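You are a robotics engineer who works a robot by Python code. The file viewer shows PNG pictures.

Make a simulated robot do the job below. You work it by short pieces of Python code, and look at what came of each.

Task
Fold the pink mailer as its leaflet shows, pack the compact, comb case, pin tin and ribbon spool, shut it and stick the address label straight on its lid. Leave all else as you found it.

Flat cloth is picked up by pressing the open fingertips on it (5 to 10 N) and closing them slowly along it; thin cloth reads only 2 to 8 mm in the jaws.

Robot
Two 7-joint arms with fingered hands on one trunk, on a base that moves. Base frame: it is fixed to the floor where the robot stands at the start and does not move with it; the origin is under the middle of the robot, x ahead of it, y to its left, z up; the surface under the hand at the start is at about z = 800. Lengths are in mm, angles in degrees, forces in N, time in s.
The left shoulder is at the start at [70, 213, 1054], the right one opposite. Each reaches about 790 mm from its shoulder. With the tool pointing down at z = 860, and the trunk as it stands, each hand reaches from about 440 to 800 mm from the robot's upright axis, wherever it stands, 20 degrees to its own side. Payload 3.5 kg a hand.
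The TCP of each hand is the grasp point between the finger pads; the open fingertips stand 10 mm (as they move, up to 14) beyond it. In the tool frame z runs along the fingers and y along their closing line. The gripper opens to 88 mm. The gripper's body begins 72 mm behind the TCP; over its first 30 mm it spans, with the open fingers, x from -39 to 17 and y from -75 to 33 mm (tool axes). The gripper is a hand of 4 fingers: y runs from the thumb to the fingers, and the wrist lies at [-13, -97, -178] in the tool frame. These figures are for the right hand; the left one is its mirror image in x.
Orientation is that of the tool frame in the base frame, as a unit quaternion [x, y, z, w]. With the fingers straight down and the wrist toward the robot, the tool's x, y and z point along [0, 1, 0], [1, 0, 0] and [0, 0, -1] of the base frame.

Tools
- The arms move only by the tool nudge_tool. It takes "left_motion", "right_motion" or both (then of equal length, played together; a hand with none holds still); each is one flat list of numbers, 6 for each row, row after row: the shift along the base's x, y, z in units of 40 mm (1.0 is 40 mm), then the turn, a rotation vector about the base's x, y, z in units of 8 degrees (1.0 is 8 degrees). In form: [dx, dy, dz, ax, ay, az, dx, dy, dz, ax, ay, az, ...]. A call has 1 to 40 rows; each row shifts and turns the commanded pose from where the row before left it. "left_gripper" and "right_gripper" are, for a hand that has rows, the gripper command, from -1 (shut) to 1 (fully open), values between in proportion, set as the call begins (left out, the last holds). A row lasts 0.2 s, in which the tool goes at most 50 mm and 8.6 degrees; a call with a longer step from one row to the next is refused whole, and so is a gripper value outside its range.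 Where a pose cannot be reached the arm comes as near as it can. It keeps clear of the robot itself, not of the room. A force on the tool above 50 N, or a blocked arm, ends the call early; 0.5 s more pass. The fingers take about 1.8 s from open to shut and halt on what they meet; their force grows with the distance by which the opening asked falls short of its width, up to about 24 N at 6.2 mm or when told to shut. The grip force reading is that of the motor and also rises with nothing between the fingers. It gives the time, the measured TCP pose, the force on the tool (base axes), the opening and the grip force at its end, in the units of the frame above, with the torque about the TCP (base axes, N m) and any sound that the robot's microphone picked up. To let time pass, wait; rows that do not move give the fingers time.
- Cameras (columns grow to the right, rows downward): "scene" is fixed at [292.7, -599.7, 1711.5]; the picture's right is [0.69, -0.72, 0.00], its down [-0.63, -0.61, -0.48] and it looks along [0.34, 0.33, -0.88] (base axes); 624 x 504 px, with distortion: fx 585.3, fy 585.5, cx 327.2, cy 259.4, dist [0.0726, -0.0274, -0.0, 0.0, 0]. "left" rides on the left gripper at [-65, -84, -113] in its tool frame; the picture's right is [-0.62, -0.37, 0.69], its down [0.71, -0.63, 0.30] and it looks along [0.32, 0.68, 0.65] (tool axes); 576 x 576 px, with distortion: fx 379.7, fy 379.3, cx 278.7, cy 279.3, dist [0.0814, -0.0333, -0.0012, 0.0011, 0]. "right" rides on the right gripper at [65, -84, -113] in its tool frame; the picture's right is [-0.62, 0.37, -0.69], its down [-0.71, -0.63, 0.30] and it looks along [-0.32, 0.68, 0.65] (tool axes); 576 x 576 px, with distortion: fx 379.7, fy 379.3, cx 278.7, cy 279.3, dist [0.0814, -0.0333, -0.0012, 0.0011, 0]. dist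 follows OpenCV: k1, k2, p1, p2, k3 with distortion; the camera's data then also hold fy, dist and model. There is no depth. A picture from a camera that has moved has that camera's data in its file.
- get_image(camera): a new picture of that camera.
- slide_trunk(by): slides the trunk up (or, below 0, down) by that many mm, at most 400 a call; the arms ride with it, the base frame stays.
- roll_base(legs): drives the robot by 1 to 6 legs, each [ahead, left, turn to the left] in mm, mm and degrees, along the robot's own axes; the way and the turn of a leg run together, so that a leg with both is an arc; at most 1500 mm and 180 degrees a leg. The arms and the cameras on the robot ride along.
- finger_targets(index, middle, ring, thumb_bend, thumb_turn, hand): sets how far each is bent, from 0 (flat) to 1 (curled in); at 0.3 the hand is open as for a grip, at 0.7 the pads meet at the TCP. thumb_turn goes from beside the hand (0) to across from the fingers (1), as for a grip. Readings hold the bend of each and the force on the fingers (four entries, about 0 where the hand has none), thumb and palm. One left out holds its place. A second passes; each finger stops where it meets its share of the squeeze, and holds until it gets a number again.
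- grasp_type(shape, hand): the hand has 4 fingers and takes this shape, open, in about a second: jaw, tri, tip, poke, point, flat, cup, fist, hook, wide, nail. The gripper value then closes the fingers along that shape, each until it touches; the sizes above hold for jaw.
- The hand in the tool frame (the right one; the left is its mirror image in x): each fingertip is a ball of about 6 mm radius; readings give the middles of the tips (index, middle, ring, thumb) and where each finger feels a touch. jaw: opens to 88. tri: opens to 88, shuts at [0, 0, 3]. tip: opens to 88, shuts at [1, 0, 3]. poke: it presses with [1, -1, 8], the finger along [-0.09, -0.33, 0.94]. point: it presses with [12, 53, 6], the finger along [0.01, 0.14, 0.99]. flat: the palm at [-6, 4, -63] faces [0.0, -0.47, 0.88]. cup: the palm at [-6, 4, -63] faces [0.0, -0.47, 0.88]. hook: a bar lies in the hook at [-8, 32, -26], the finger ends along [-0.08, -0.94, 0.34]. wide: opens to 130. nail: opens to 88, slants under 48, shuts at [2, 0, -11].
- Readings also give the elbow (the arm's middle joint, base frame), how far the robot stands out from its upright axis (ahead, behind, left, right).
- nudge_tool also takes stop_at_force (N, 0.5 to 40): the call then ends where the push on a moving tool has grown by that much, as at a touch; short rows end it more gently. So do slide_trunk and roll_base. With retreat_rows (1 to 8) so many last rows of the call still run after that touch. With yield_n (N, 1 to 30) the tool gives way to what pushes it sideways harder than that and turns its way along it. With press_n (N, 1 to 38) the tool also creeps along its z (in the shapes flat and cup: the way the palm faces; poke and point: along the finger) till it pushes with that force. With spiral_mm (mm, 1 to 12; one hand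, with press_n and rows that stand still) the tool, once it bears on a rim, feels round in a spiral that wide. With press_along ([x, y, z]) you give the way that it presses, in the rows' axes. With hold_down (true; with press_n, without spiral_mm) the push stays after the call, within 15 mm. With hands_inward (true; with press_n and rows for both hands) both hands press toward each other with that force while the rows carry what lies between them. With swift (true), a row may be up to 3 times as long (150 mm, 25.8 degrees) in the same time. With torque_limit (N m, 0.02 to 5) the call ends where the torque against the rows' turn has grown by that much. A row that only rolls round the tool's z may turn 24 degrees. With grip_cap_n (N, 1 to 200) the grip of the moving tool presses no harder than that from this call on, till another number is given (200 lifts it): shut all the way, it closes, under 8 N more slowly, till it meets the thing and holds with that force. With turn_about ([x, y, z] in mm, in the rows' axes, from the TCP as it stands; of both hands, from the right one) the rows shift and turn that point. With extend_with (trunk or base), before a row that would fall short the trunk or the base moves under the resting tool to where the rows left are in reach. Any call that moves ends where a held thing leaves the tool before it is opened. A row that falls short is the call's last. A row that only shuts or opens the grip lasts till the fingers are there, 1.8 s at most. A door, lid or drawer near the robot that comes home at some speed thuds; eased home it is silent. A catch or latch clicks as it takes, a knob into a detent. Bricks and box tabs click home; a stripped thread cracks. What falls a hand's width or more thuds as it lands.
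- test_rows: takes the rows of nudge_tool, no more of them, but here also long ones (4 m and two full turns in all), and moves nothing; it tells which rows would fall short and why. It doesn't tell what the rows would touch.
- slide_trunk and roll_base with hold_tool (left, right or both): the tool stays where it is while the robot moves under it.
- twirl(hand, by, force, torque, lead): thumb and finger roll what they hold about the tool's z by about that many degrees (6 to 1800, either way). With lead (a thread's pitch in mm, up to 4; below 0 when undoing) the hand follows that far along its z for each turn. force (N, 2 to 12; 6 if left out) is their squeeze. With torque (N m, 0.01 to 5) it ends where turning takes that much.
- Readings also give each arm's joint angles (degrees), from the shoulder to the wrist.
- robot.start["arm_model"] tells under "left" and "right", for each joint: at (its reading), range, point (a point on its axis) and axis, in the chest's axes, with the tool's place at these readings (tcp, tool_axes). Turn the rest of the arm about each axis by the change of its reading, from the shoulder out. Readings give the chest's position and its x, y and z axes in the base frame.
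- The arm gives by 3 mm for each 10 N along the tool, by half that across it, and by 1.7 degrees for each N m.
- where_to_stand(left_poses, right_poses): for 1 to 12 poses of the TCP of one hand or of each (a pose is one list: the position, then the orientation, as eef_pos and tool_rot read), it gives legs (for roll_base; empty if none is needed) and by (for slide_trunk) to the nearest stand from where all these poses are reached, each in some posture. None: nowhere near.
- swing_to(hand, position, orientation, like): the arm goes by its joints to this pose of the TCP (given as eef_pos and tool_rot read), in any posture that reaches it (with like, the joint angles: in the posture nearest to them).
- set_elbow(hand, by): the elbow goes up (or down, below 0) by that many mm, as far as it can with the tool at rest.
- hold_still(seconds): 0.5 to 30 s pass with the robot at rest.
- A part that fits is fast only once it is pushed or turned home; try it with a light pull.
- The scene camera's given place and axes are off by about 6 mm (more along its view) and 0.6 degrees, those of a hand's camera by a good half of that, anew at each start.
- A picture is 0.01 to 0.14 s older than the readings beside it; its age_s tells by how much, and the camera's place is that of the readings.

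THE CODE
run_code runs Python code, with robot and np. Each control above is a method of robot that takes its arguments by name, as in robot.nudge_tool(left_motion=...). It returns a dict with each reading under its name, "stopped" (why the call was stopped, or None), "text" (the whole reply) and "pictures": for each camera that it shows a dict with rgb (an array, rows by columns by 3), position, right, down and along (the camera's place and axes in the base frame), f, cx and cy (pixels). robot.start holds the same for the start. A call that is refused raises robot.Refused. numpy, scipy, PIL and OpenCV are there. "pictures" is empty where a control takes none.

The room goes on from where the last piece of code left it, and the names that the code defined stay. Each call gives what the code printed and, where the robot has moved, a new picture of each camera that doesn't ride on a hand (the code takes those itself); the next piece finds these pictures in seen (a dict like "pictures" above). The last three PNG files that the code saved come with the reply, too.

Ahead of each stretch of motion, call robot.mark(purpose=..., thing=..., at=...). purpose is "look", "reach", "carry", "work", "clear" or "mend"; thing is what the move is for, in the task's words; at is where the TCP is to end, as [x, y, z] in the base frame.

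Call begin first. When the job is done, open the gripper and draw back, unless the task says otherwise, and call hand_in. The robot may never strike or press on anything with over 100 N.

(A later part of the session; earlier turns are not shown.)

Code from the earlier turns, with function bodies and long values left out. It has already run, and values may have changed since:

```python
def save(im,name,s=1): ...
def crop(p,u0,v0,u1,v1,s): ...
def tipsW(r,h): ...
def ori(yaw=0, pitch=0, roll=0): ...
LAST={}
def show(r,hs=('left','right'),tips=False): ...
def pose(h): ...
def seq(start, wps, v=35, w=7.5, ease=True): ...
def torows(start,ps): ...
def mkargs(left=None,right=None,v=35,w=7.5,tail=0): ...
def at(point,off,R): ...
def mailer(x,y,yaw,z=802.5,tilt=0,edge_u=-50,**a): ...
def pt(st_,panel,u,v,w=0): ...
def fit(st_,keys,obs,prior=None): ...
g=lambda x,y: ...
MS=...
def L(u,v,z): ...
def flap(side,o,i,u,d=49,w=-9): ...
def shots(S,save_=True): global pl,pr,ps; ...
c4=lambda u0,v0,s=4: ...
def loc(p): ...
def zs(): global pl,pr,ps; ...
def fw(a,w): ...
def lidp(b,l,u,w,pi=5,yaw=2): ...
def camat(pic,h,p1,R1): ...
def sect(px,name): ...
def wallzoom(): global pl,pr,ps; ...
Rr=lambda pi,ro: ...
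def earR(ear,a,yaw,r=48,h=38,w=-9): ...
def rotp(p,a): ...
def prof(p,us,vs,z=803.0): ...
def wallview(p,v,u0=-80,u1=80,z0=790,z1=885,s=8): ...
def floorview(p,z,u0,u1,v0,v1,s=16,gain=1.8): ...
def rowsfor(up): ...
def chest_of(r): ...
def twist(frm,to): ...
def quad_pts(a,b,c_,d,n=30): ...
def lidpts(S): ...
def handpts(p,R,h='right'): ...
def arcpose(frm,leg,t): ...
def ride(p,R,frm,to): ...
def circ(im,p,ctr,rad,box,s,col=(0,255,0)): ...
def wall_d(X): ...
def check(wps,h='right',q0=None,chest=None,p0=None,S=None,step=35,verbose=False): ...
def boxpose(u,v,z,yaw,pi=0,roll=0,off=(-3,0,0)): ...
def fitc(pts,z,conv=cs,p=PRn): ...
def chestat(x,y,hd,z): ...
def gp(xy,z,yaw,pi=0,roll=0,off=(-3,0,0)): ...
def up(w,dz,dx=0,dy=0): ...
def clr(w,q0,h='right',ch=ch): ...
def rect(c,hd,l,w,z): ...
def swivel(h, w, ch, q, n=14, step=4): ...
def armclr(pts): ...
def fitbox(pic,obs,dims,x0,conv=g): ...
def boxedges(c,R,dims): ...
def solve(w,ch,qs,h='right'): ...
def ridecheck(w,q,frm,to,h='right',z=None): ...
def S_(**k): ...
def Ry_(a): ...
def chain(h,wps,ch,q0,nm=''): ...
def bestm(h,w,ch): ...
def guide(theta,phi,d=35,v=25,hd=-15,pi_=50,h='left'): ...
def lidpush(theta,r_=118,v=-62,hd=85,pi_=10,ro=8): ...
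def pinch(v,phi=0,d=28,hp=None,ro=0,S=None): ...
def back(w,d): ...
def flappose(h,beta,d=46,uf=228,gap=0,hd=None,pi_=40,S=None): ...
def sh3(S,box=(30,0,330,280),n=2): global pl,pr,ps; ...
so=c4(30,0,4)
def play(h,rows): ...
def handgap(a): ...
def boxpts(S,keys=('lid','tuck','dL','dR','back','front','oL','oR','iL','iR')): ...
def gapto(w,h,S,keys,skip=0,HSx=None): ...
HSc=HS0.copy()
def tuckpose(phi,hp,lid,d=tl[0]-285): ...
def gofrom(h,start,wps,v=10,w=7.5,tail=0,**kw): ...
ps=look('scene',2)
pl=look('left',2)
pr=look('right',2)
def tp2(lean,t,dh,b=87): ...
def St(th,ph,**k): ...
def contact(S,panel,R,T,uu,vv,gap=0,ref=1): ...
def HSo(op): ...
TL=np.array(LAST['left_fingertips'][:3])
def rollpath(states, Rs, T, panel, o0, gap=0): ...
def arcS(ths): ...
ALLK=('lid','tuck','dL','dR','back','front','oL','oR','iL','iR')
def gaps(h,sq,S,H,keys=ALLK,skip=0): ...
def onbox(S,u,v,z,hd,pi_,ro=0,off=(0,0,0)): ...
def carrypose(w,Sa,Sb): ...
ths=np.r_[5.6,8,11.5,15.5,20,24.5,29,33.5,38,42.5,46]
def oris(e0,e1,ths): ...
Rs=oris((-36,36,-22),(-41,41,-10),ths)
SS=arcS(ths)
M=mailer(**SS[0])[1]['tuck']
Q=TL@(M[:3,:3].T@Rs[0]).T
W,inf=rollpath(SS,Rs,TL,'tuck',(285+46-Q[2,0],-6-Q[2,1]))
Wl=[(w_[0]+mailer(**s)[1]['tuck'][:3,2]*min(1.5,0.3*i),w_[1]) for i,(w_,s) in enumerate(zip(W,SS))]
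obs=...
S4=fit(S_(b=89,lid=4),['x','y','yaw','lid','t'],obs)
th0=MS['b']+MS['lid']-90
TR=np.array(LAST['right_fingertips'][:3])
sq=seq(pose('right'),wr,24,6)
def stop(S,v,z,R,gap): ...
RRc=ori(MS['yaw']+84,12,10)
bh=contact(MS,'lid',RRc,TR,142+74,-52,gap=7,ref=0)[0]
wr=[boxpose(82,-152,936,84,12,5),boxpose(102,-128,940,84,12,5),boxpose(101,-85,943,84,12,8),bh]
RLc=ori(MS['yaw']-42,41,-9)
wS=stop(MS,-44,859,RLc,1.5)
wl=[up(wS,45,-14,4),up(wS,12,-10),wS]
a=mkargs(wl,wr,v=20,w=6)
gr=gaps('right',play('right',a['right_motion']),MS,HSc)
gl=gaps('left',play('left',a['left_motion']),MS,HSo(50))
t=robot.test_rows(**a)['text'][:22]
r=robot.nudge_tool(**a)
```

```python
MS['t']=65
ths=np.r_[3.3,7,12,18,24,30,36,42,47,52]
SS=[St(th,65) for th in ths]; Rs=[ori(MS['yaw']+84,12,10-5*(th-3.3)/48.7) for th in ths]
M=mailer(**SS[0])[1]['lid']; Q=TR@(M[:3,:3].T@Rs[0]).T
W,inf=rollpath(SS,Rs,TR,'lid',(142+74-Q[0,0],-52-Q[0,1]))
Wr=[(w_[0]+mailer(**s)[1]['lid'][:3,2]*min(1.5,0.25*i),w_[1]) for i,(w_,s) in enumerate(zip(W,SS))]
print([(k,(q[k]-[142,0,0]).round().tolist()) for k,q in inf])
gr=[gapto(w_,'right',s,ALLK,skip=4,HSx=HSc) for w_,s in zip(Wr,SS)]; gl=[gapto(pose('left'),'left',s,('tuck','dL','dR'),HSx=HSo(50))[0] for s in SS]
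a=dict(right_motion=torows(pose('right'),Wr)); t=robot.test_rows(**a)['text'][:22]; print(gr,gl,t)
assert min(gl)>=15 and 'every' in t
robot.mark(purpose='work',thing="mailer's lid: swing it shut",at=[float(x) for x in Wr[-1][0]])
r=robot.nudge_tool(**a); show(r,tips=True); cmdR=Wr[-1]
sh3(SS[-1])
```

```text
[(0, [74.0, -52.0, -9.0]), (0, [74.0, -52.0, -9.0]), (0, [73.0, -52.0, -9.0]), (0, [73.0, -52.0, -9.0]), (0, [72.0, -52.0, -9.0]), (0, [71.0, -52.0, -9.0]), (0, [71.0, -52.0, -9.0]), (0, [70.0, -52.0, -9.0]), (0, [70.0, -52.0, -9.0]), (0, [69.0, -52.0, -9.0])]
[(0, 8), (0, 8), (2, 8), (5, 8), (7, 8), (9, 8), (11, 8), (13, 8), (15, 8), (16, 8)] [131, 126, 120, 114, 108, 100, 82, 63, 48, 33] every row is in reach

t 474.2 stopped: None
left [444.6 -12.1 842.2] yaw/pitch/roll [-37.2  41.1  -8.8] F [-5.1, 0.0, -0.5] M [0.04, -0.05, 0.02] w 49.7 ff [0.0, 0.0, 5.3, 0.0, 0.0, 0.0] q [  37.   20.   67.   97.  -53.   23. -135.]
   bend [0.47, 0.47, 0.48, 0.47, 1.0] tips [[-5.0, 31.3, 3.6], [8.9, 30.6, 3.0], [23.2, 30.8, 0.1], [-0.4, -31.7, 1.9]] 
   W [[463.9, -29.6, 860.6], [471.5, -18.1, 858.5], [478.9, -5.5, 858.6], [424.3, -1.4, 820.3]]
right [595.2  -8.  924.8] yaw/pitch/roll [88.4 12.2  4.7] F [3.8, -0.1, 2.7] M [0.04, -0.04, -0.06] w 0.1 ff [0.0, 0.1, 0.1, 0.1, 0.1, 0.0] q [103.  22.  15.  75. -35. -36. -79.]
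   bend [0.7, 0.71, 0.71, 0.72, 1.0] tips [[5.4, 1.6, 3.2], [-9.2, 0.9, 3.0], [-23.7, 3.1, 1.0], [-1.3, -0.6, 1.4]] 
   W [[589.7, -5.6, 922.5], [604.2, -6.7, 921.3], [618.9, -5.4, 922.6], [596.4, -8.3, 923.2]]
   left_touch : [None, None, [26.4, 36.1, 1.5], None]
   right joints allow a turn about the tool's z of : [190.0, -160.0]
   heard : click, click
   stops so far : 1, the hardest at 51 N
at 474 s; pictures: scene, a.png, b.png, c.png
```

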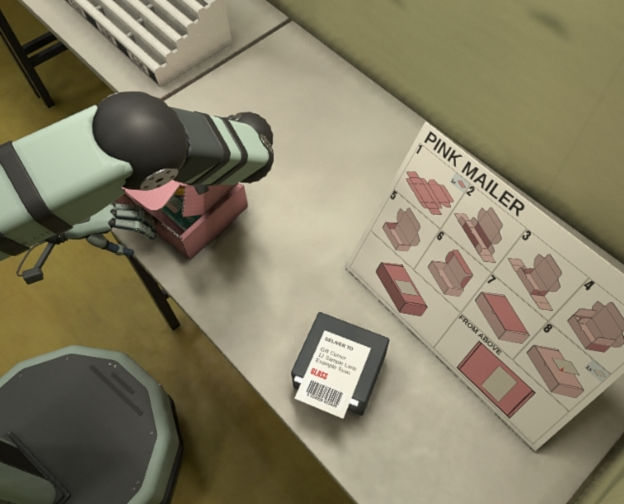

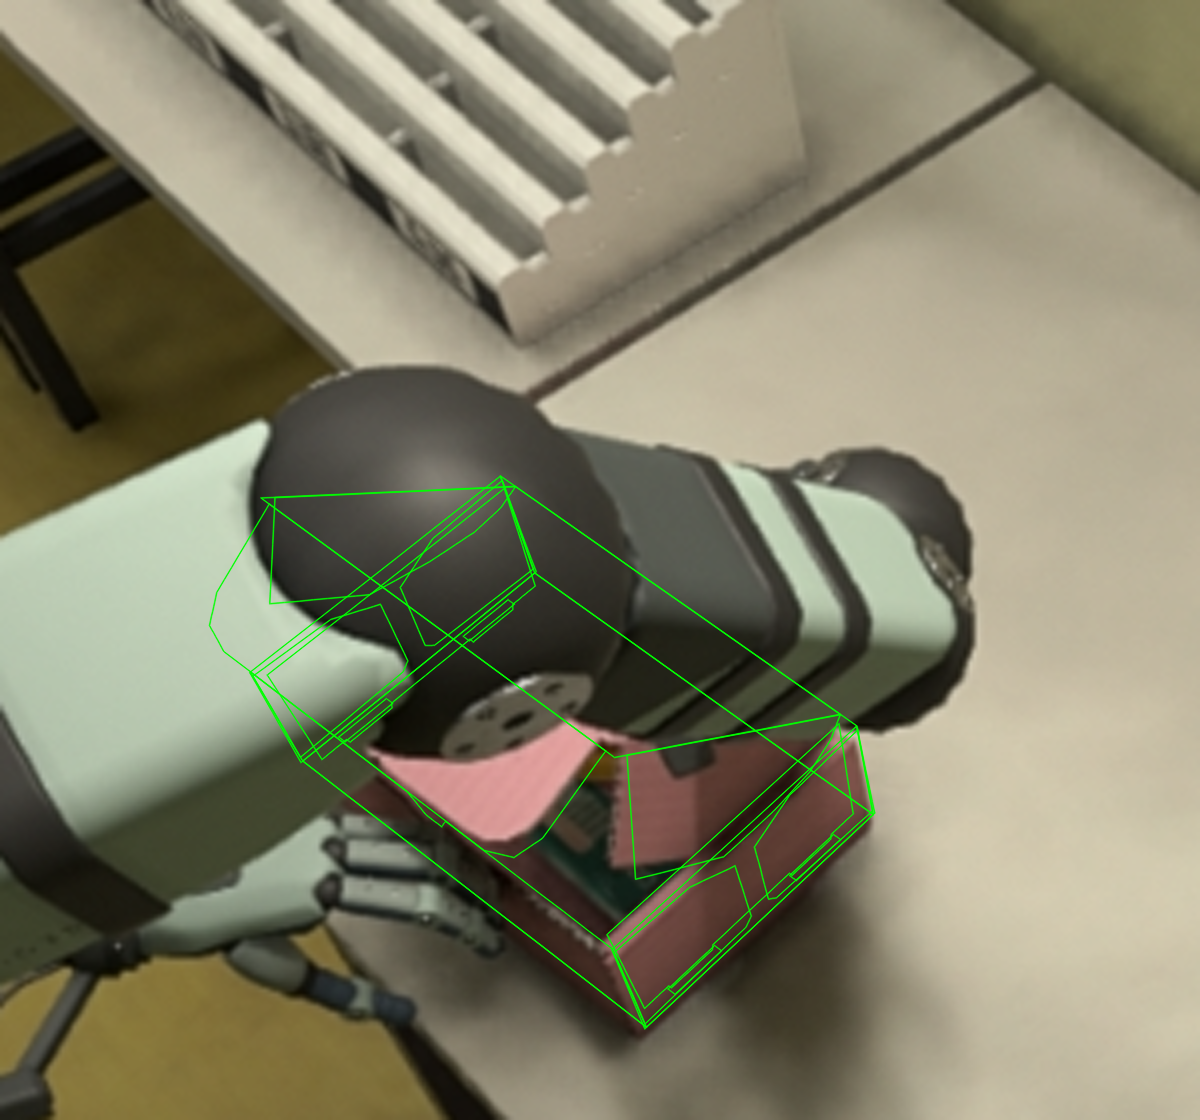

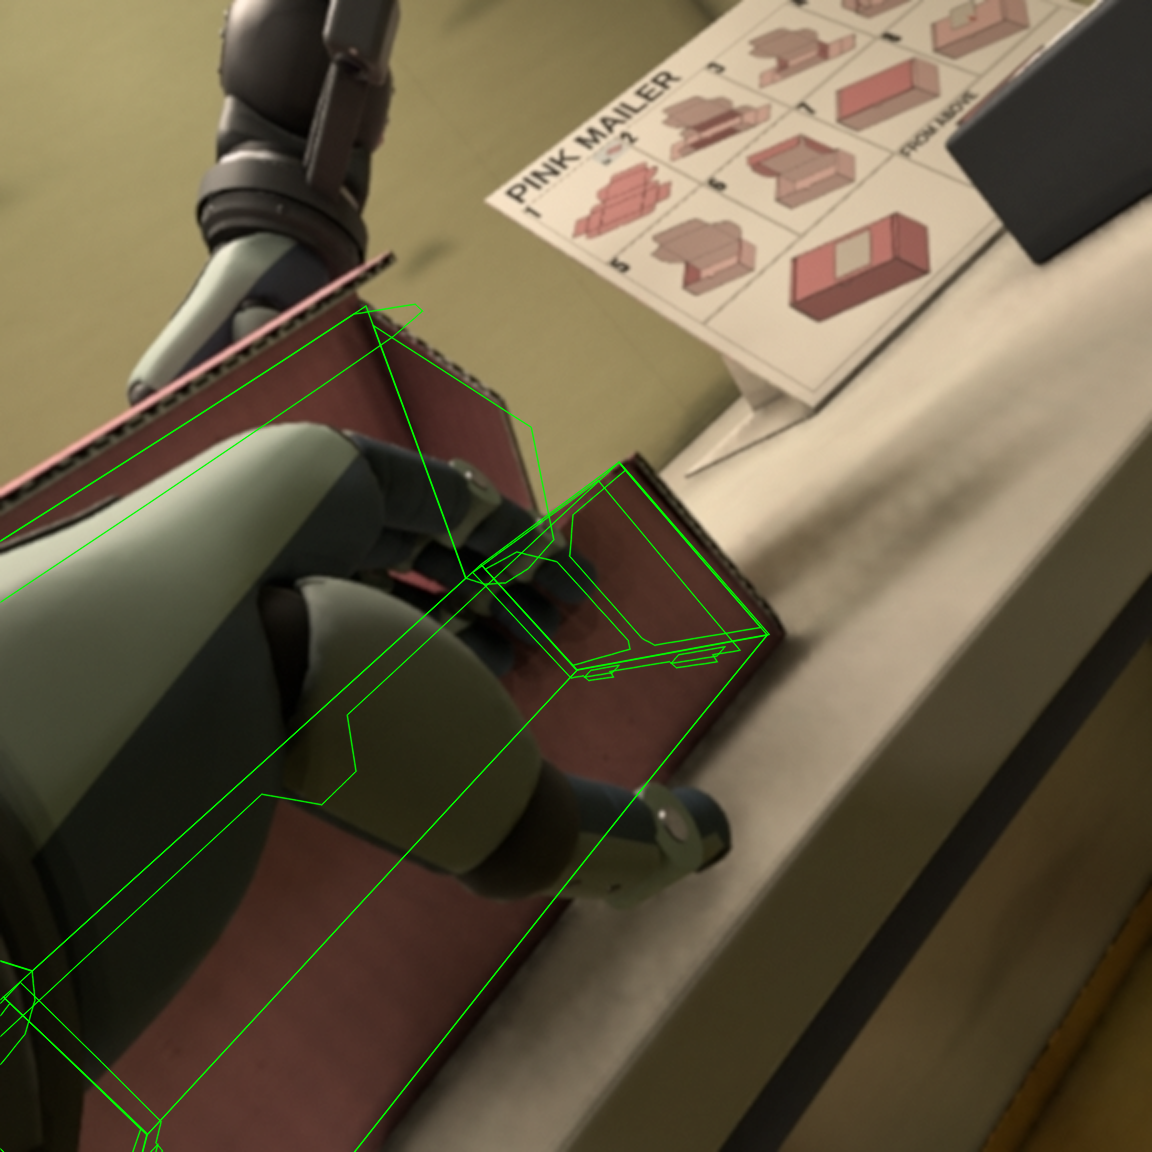

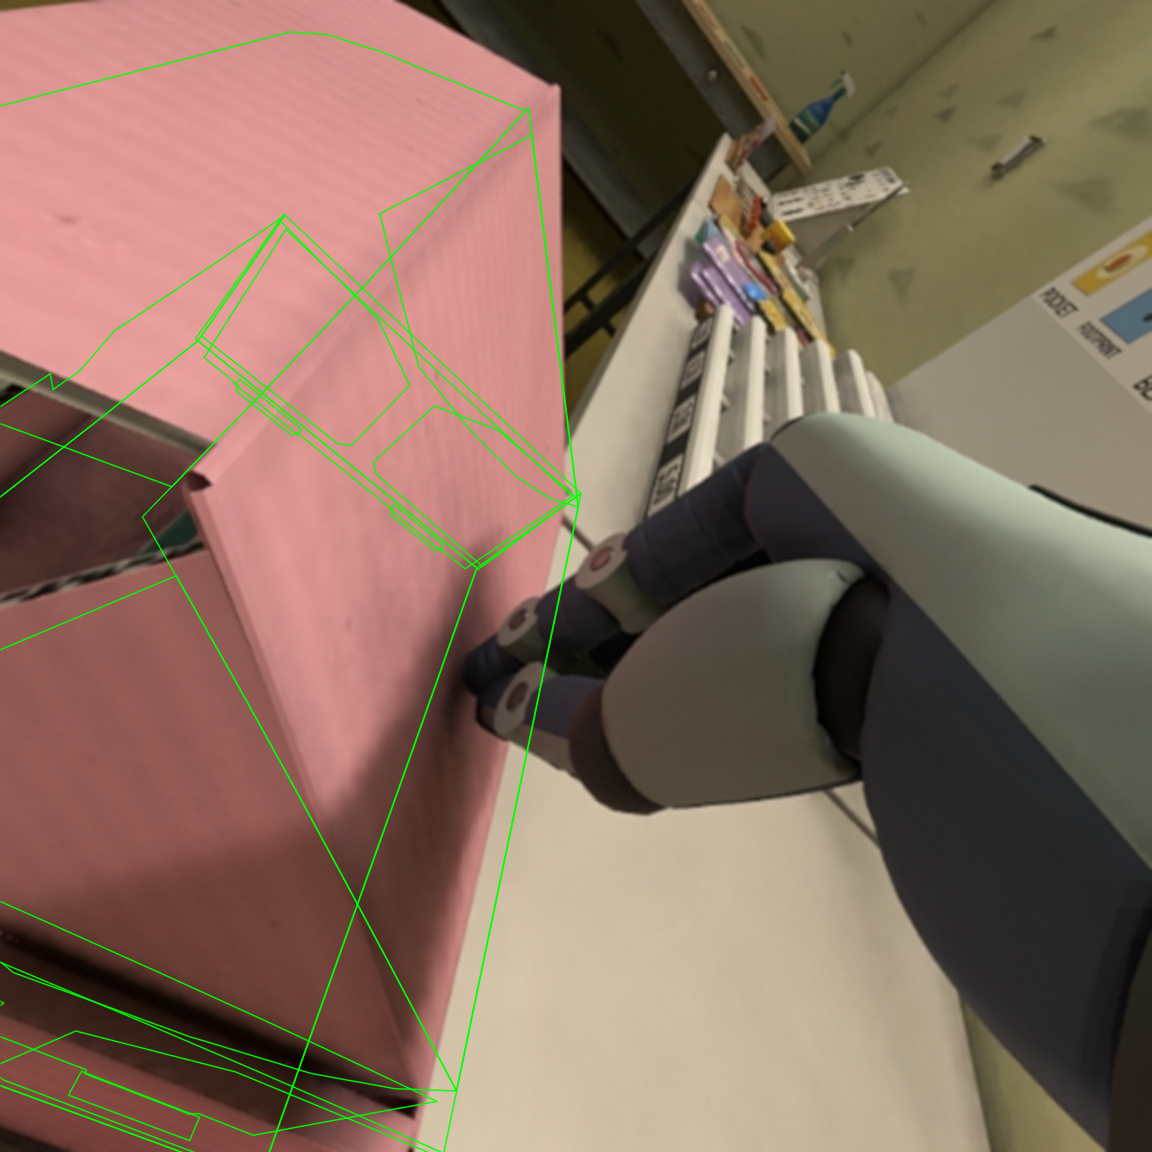

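```python
save(pl['rgb'],'a.png',2); save(pr['rgb'],'b.png',2); save(crop(ps,100,160,260,270,7),'c.png')
obs=[('lid',(285,-104,-1.5),pr,g(197,484)),('lid',(285,104,-3),pr,g(556,88)),('lid',(142,-104,-1.5),pr,g(420,1105)),('lid',(142,104,-3),pr,g(563,500)),
('lid',(285,-104),pl,g(368,306)),('floor',(-76,-117,67),pl,g(638,453)),('floor',(-76,-118,-3),pl,g(785,634)),('dR',(258,-163),pl,g(502,400)),('tuck',(341,-91),pl,g(393,256)),
('floor',(-76,-118,-3),ps,so(641,1036)),('floor',(76,-118,-3),ps,so(873,820)),('dR',(258,-163),ps,so(613,868)),('tuck',(346,-78),ps,so(478,838))]
S5=fit(St(47,65),['x','y','yaw','b','lid','t','dR'],obs); print(S5['b']+S5['lid']-90)
print(r['text'][-400:])
```

```text
{'x': 558.0, 'y': 45.0, 'yaw': 4.9, 'tilt': 0, 'b': 92.6, 'lid': 45.3, 'f': 89.5, 'feL': 90, 'beL': 90, 'oL': 90, 'iL': 180, 'beR': 90, 'feR': 90, 'oR': 90, 'iR': 180, 'dL': 80, 'dR': 87.5, 't': 63.7} res [0.9 1.  4.4 4.3 7.8 0.9 2.4 2.9 1.8 4.  3.5 0.4 2.4]
47.89999999999998
ow: [432.4, -218.7, 1283.8]
right joints allow a turn about the tool's z of: [190.0, -160.0]
trunk travel left (down, up): [-810.0, 30.0]
robot x, y, heading: [65.5, 70.6, 4.4]
stands out: [577.0, 265.0, 354.0, 384.0]
chest position: [66.4, 70.1, 1245.5]
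chest axes: [[0.9971, 0.076, -0.0029], [-0.076, 0.9971, 0.0008], [0.0029, -0.0006, 1.0]]
heard: click, click
stops so far: 1, the hardest at 51 N
at 474 s; pictures: a.png, b.png, c.png
```

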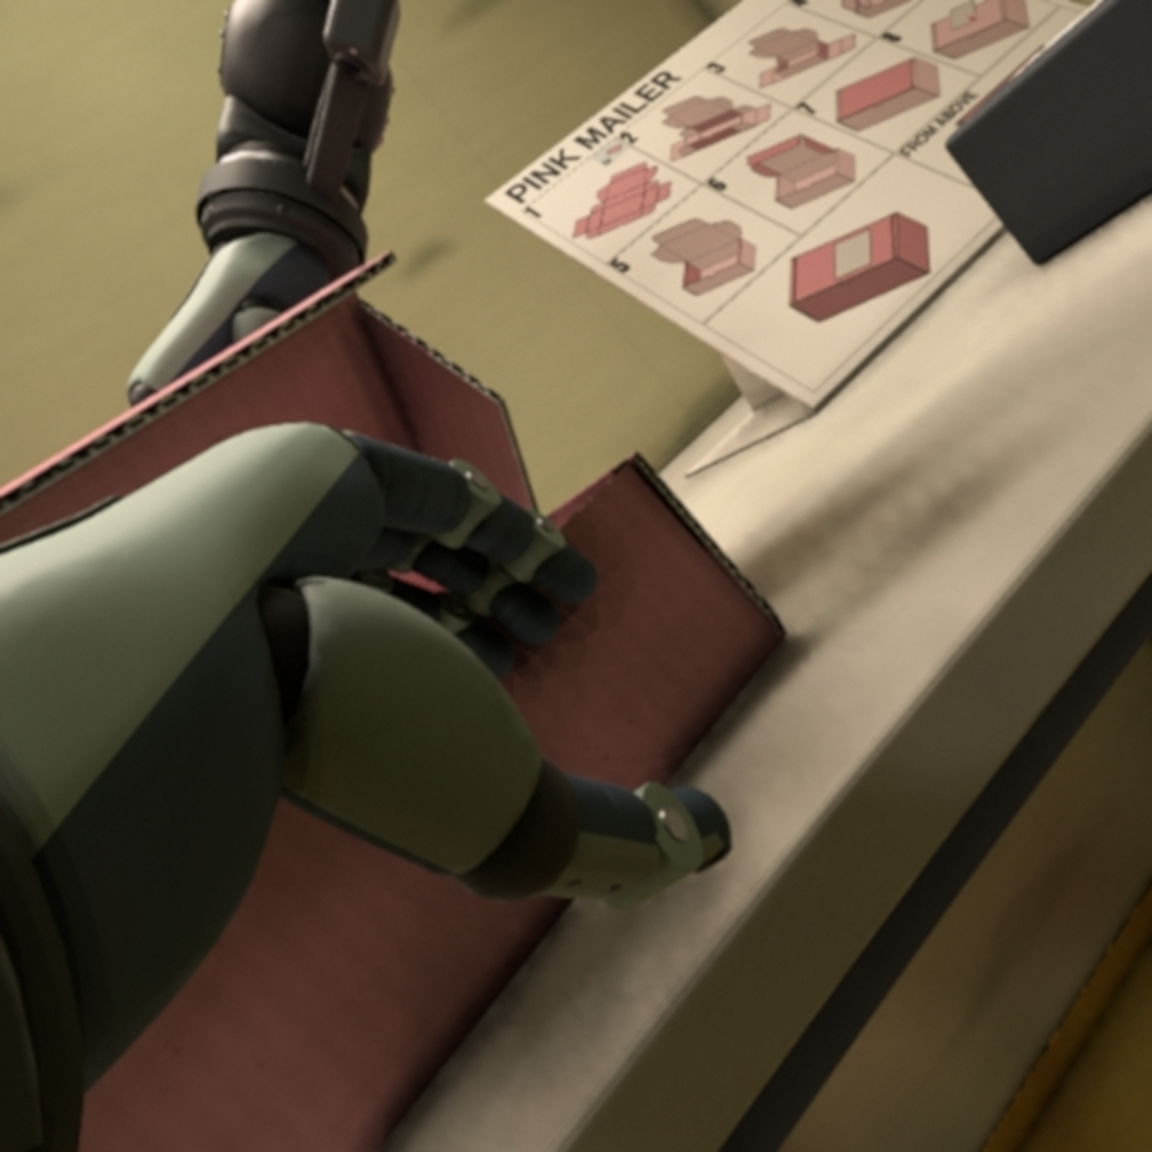

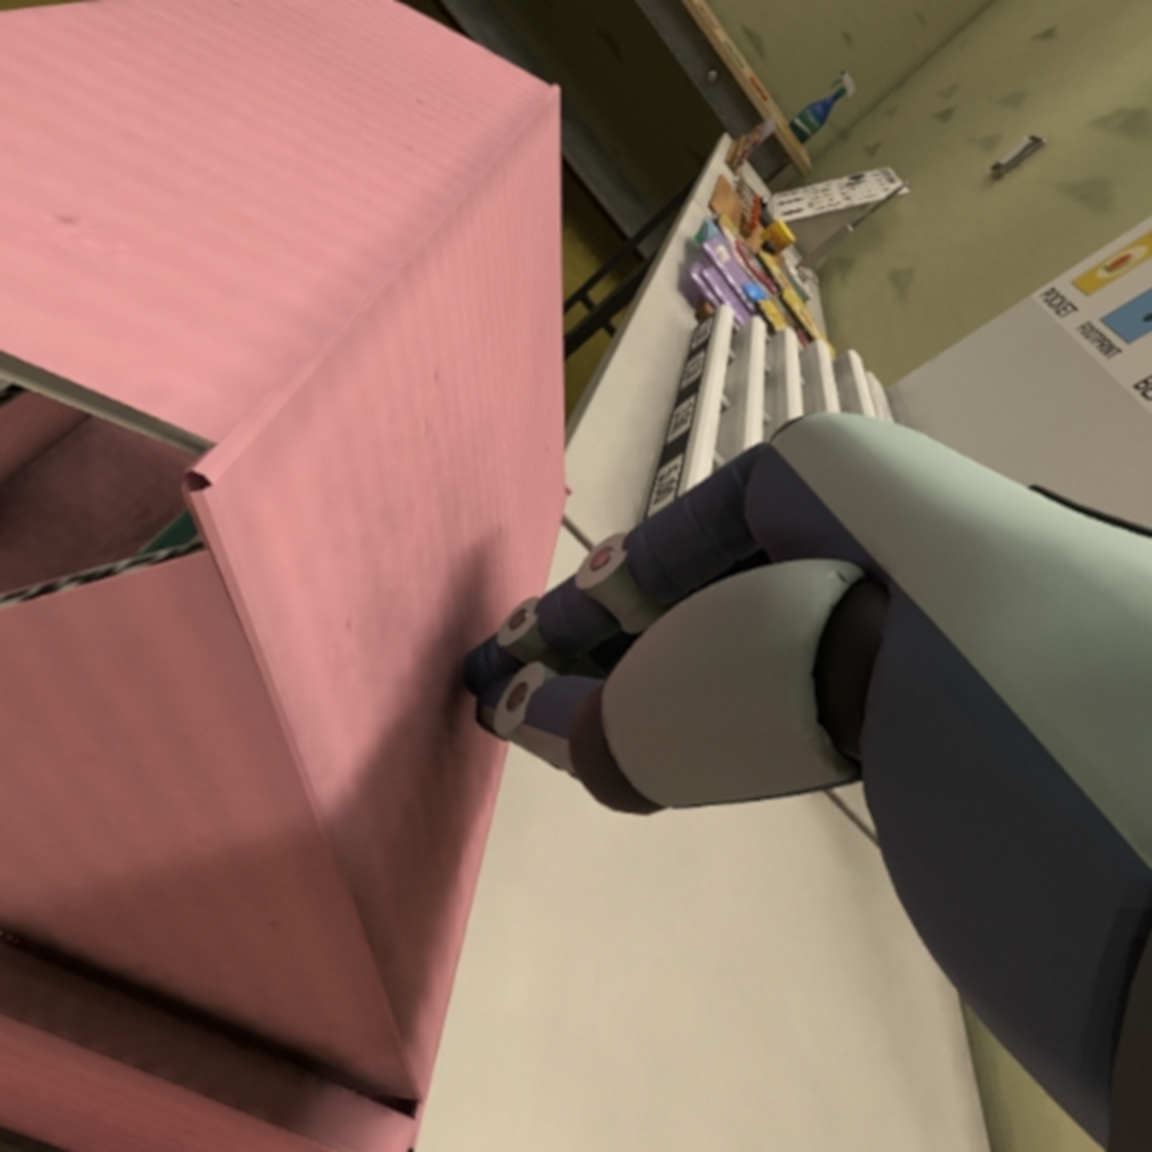

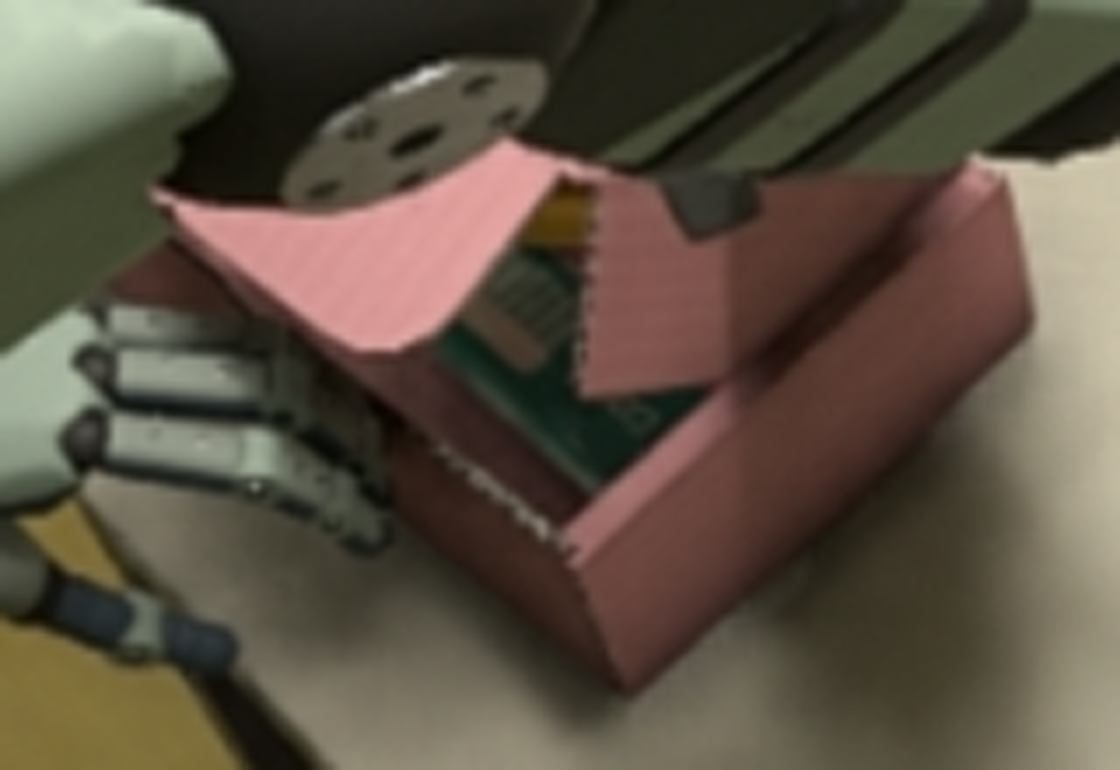

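```python
MS.update(x=558.3,y=45.2,yaw=4.9,b=92.5,t=64,dR=88,dL=88); MS['lid']=48+90-92.5
TR=np.array(LAST['right_fingertips'][:3])
def inpanel(S,panel,X): return (np.c_[np.atleast_2d(X),np.ones(len(np.atleast_2d(X)))]@np.linalg.inv(mailer(**S)[1][panel]).T)[:,:3]
print(inpanel(MS,'lid',tipsW(LAST,'right'))-[142,0,0])
def follow(Sa,Sb,w,panel='lid',off=(5.4,1.6,3.2),dR=None):
    # move a pose so that its fingertip stays on the same spot of the panel
    c=inpanel(Sa,panel,w[0]+w[1]@np.array(off))[0]; R=w[1] if dR is None else dR@w[1]
    return (at(pt(Sb,panel,*c),off,R),R)
pR0=pose('right'); S57=St(57,64)
sr=[follow(MS,St(th,64),pR0) for th in (51,54.5,57)]
TL=np.array([[-5.0,31.3,3.6],[8.9,30.6,3.0],[23.2,30.8,0.1]])
RLc=ori(MS['yaw']-42,42,-14)
def ringat(u,z,v=-44,R=None):
    R=RLc if R is None else R; return (at(L(u,v,z),TL[2],R),R)
cL,q=contact(S57,'tuck',RLc,TL,285+50,-44,gap=4,ref=2); print(q-[285,0,0],loc(cL[0]+RLc@TL[2]))
wl=[ringat(-104,862),ringat(-124,876),ringat(-126,918),ringat(-116,938),cL]
sl=[pose('left')]*3+seq(pose('left'),wl,22,6)
sr=sr+[sr[-1]]*(len(sl)-3)
a=dict(left_motion=torows(pose('left'),sl),right_motion=torows(pR0,sr))
gl=gaps('left',sl,S57,HSo(50),keys=('tuck','lid','dL','dR')); print(gl,handgap(a),robot.test_rows(**a)['text'][:22])
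```

```text
[[ 67.61 -53.3   -9.13]
 [ 56.16 -55.66 -17.91]
 [ 46.02 -55.6  -28.69]
 [ 63.31 -56.58 -14.  ]]
[[ 61.9  -66.56 -25.54]
 [ 56.5  -55.92 -18.35]
 [ 50.   -44.   -13.  ]] [[-98.4 -44.  131.2]]
[(15, 6), (15, 6), (15, 6), (20, 6), (27, 5), (25, 5), (28, 5), (22, 5), (17, 2), (15, 2), (18, 2), (5, 2)] [101, 97, 95, 103, 111, 119, 127, 125, 117, 108, 100, 93] every row is in reach
at 474 s; pictures: scene
```

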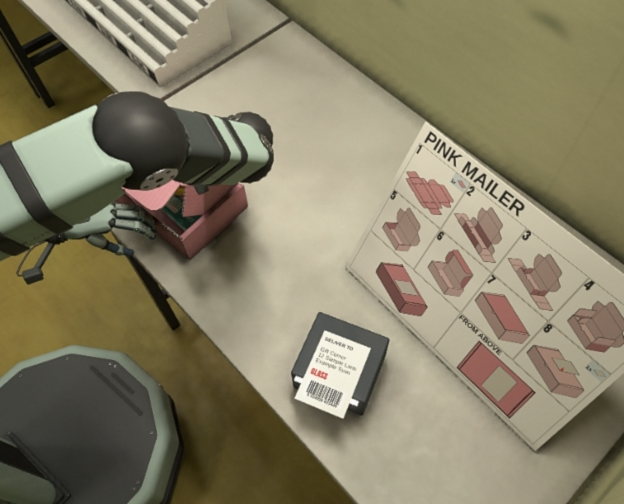

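```python
n1=6
a=dict(left_motion=torows(pose('left'),sl[:n1]),right_motion=torows(pR0,sr[:n1]))
robot.mark(purpose='work',thing="mailer's lid: swing it shut",at=[float(x) for x in sr[-1][0]])
r=robot.nudge_tool(**a); show(r,tips=True); print(loc(tipsW(r,'left')))
sh3(S57)
```

```text
t 476.6 stopped: None
left [416.7 -16.  855.2] yaw/pitch/roll [-36.8  42.3 -14.1] F [0.1, 0.1, -0.6] M [0.01, 0.05, 0.02] w 50.2 ff [0.0, 0.0, 0.0, 0.0, 0.0, 0.0] q [  34.   20.   66.  101.  -58.   22. -136.]
   bend [0.47, 0.47, 0.47, 0.47, 1.0] tips [[-5.0, 31.3, 3.6], [8.9, 30.6, 3.0], [23.2, 30.8, 0.1], [-0.4, -31.7, 1.9]] 
   W [[437.0, -31.6, 874.2], [444.3, -20.3, 870.8], [451.5, -7.7, 869.6], [395.4, -7.4, 833.3]]
right [584.1  -7.  915.5] yaw/pitch/roll [88.5 12.1  4.7] F [2.4, -0.1, 3.0] M [0.03, -0.01, 0.0] w 0.1 ff [0.0, 0.0, 0.0, 0.0, 0.1, 0.0] q [103.  22.  14.  77. -35. -34. -80.]
   bend [0.7, 0.71, 0.71, 0.72, 1.0] tips [[5.4, 1.6, 3.2], [-9.2, 0.9, 3.0], [-23.7, 3.1, 1.0], [-1.3, -0.6, 1.4]] 
   W [[578.6, -4.6, 913.2], [593.1, -5.7, 912.0], [607.8, -4.4, 913.3], [585.3, -7.3, 913.9]]
   left joints allow a turn about the tool's z of : [150.0, -70.0]
   right joints allow a turn about the tool's z of : [330.0, -150.0]
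   stops so far : 1, the hardest at 51 N
[[-127.5  -66.2   71.7]
 [-119.2  -55.5   68.3]
 [-110.9  -43.5   67.1]
 [-166.8  -38.5   30.8]]
at 477 s; pictures: scene, a.png, b.png, c.png
```

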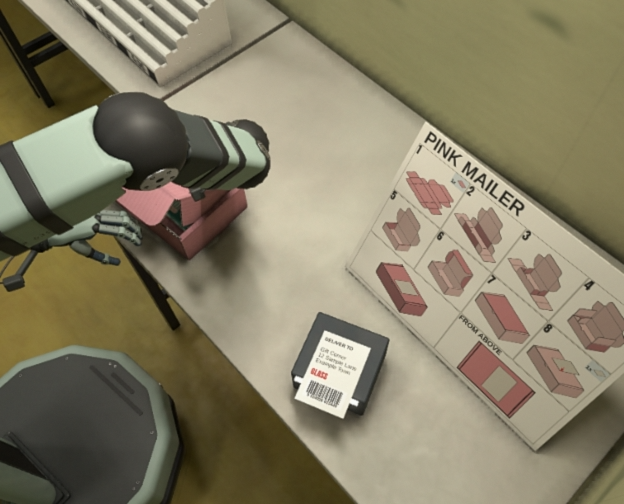

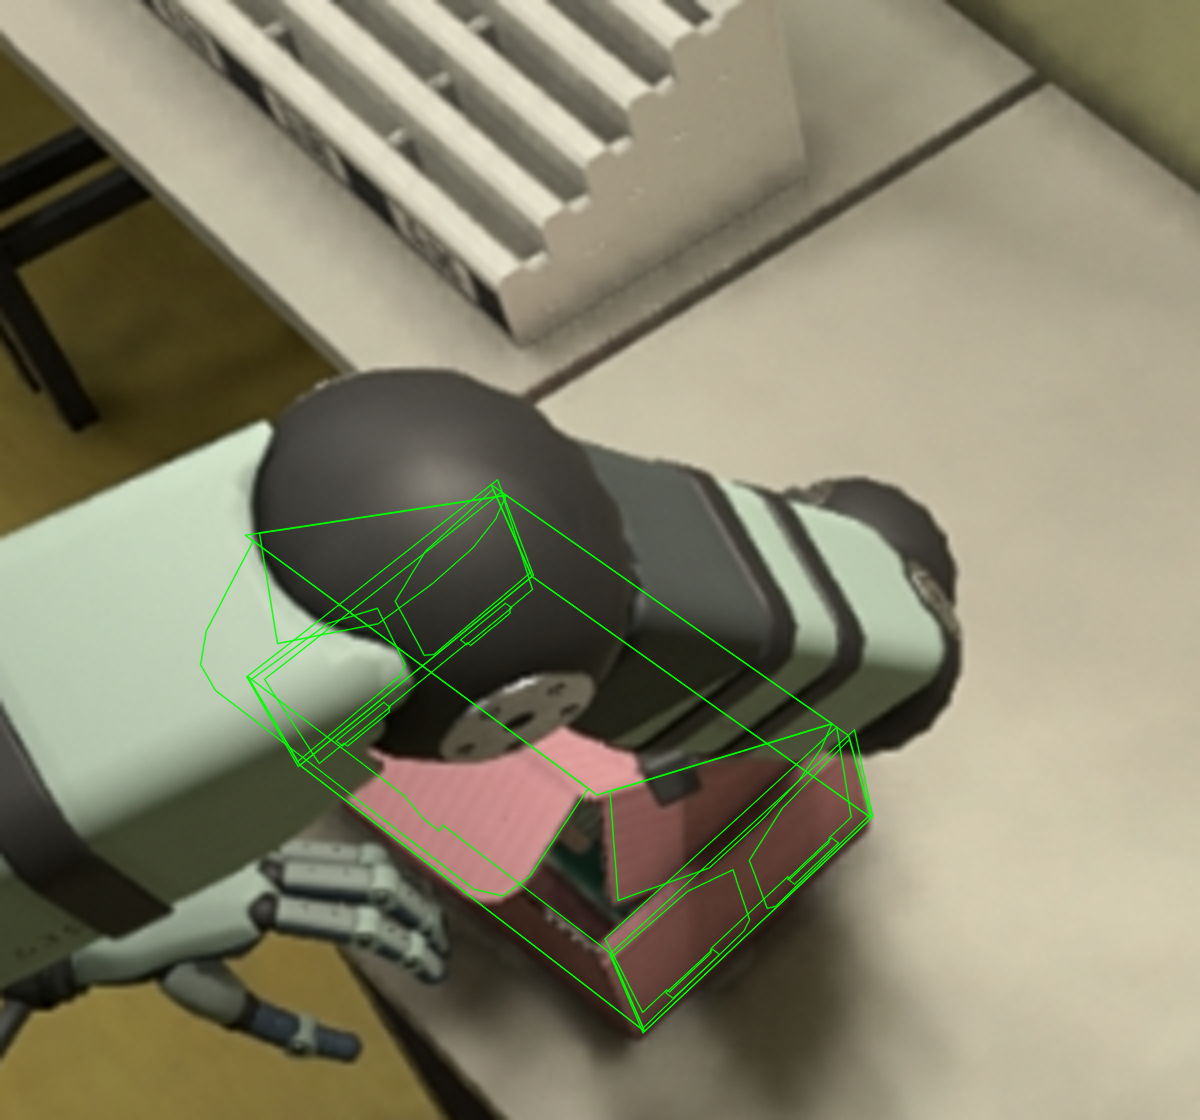

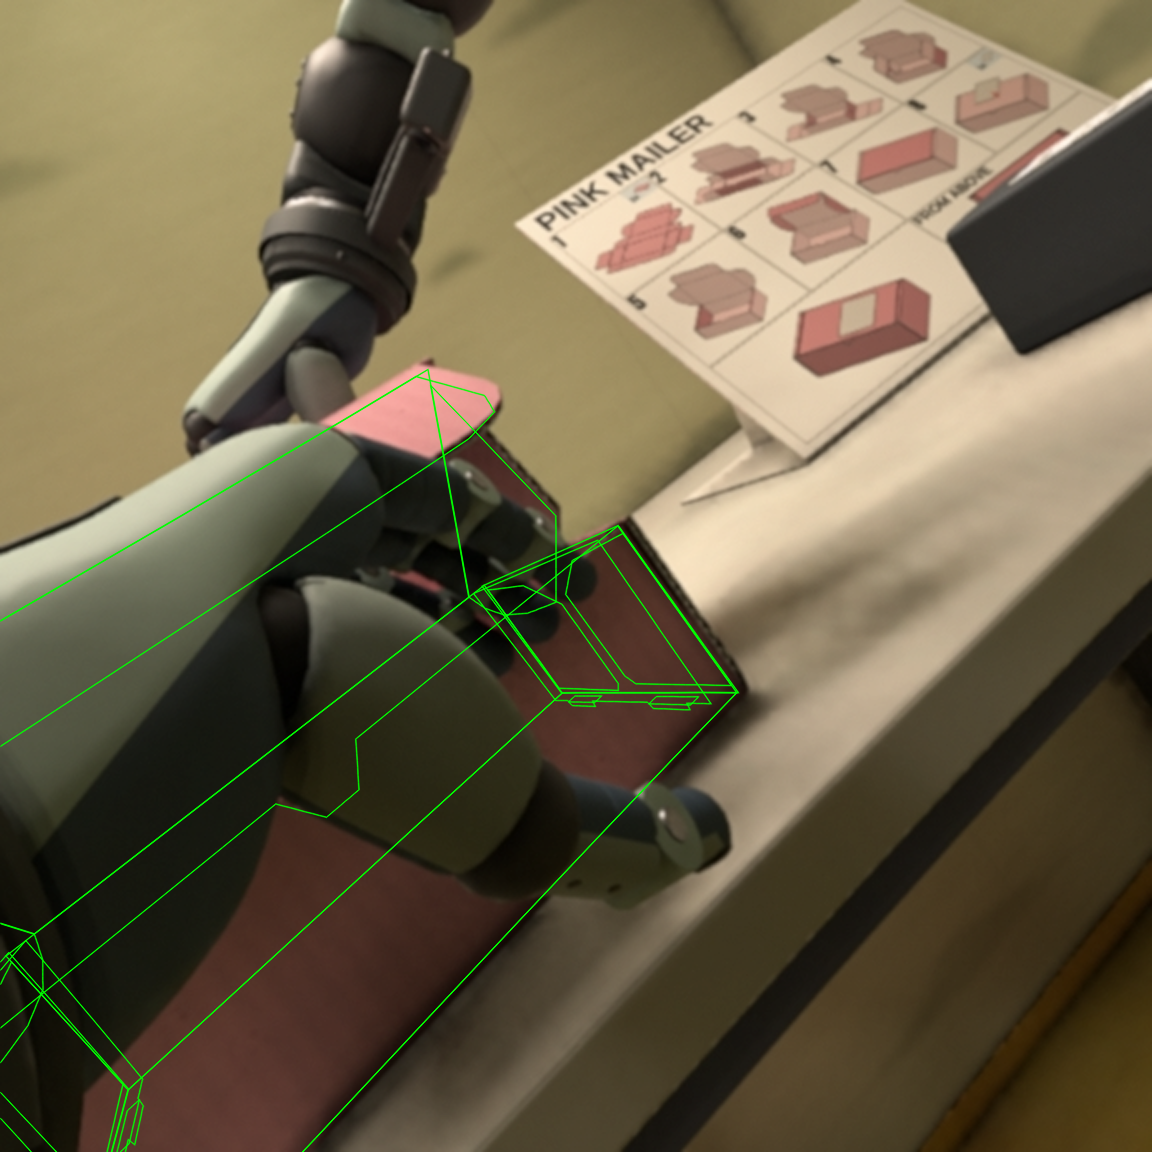

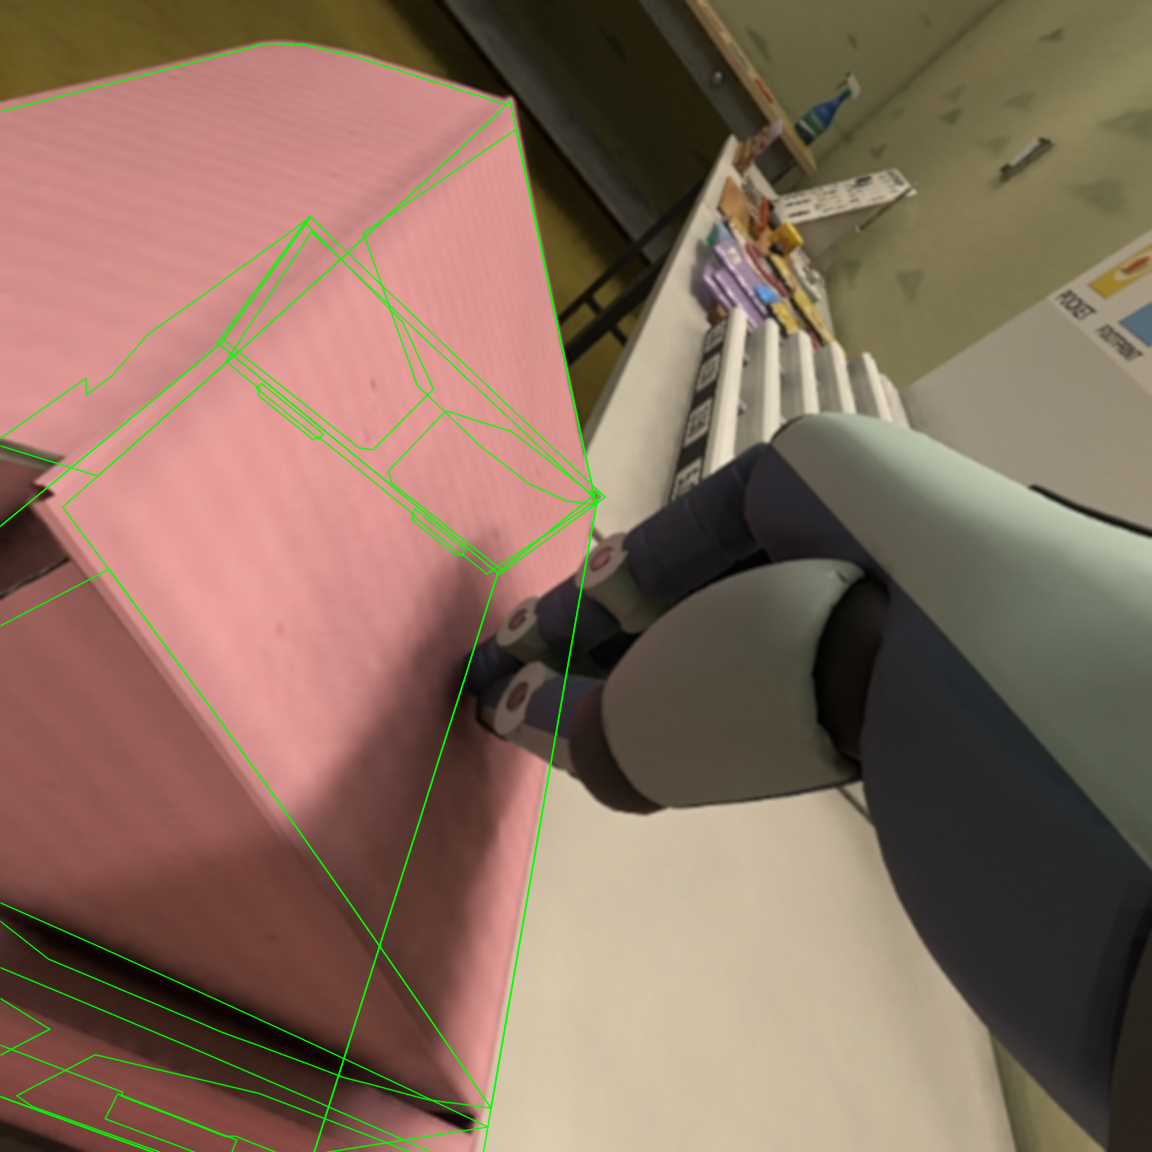

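```python
pR0=pose('right')
sl=seq(pose('left'),[ringat(-127,886),ringat(-128,918),ringat(-117,938),cL],22,6)
st2=[(57,68,49.5,0),(57.5,76,49,-0.5),(58,84,48,-1),(59,92,47,-1.5),(60,98,46,-2)]
sl+=[contact(St(th,ph),'tuck',RLc,TL,285+d,-44,gap=gp_,ref=2)[0] for th,ph,d,gp_ in st2]
sr=[pR0]*(len(sl)-5)+[follow(S57,St(th+0.15*i,64),pR0) for i,(th,_,_,_) in enumerate(st2)]
a=dict(left_motion=torows(pose('left'),sl),right_motion=torows(pR0,sr))
gl=gaps('left',sl[:-5],S57,HSo(50),keys=('tuck','lid','dL','dR','front')); t=robot.test_rows(**a)['text'][:22]
print(gl,handgap(a),t,[loc(w_[0]+w_[1]@TL[2])[0].tolist() for w_ in sl[-6:]],loc(pt(St(60,98),'tuck',346,0,-3)))
assert min(x[0] for x in gl[:-1])>=11 and 'every' in t
robot.mark(purpose='work',thing="mailer's tuck: guide it inside the front wall",at=[float(x) for x in sl[-1][0]])
r=robot.nudge_tool(**a); show(r,tips=True); print(loc(tipsW(r,'left')),loc(tipsW(r,'right')))
sh3(St(60,98))
```

```text
[(22, 5), (26, 5), (24, 2), (19, 2), (16, 2), (18, 2), (5, 2)] [118, 124, 123, 114, 105, 97, 89, 89, 86, 82, 78, 75] every row is in reach
 [[-98.4, -44.0, 131.2], [-94.6, -44.0, 124.8], [-91.0, -44.0, 117.2], [-86.1, -44.0, 110.8], [-80.9, -44.0, 104.1], [-76.5, -44.0, 99.4]] [[-78.4  -0.   84. ]]
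t 479.5 stopped: None
left [448.3 -14.8 888.9] yaw/pitch/roll [-37.4  41.8 -14.1] F [-2.7, -1.1, 0.8] M [0.01, -0.05, -0.02] w 50.2 ff [0.0, 0.0, 3.0, 0.0, 0.0, 0.0] q [  40.   22.   69.  106.  -52.   27. -132.]
   bend [0.47, 0.47, 0.49, 0.47, 1.0] tips [[-5.0, 31.3, 3.6], [8.9, 30.6, 3.0], [24.2, 30.0, -0.3], [-0.4, -31.7, 1.9]] 
   W [[468.5, -30.8, 907.7], [475.9, -19.5, 904.3], [483.2, -5.7, 902.6], [427.0, -5.9, 867.1]]
right [583.8  -5.5 910.8] yaw/pitch/roll [88.4 12.1  4.7] F [2.1, 0.6, 2.4] M [0.03, 0.01, -0.02] w 0.1 ff [0.0, 0.1, 0.0, 0.0, 0.0, 0.1] q [103.  22.  14.  77. -35. -34. -80.]
   bend [0.7, 0.71, 0.71, 0.72, 1.0] tips [[5.4, 1.6, 3.2], [-9.2, 0.9, 3.0], [-23.7, 3.1, 1.0], [-1.3, -0.6, 1.4]] 
   W [[578.3, -3.1, 908.5], [592.8, -4.2, 907.3], [607.5, -2.9, 908.5], [585.0, -5.8, 909.2]]
   left_touch : [None, None, [25.9, 29.9, 7.2], None]
   left joints allow a turn about the tool's z of : [160.0, -70.0]
   right joints allow a turn about the tool's z of : [330.0, -150.0]
   stops so far : 1, the hardest at 51 N
[[ -96.   -68.   105.2]
 [ -87.6  -57.4  101.8]
 [ -79.2  -44.3  100.1]
 [-135.2  -39.7   64.6]] [[ 15.8 -49.8 106. ]
 [ 30.1 -52.2 104.8]
 [ 44.9 -52.1 106. ]
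 [ 22.2 -53.1 106.7]]
at 479 s; pictures: scene, a.png, b.png, c.png
```

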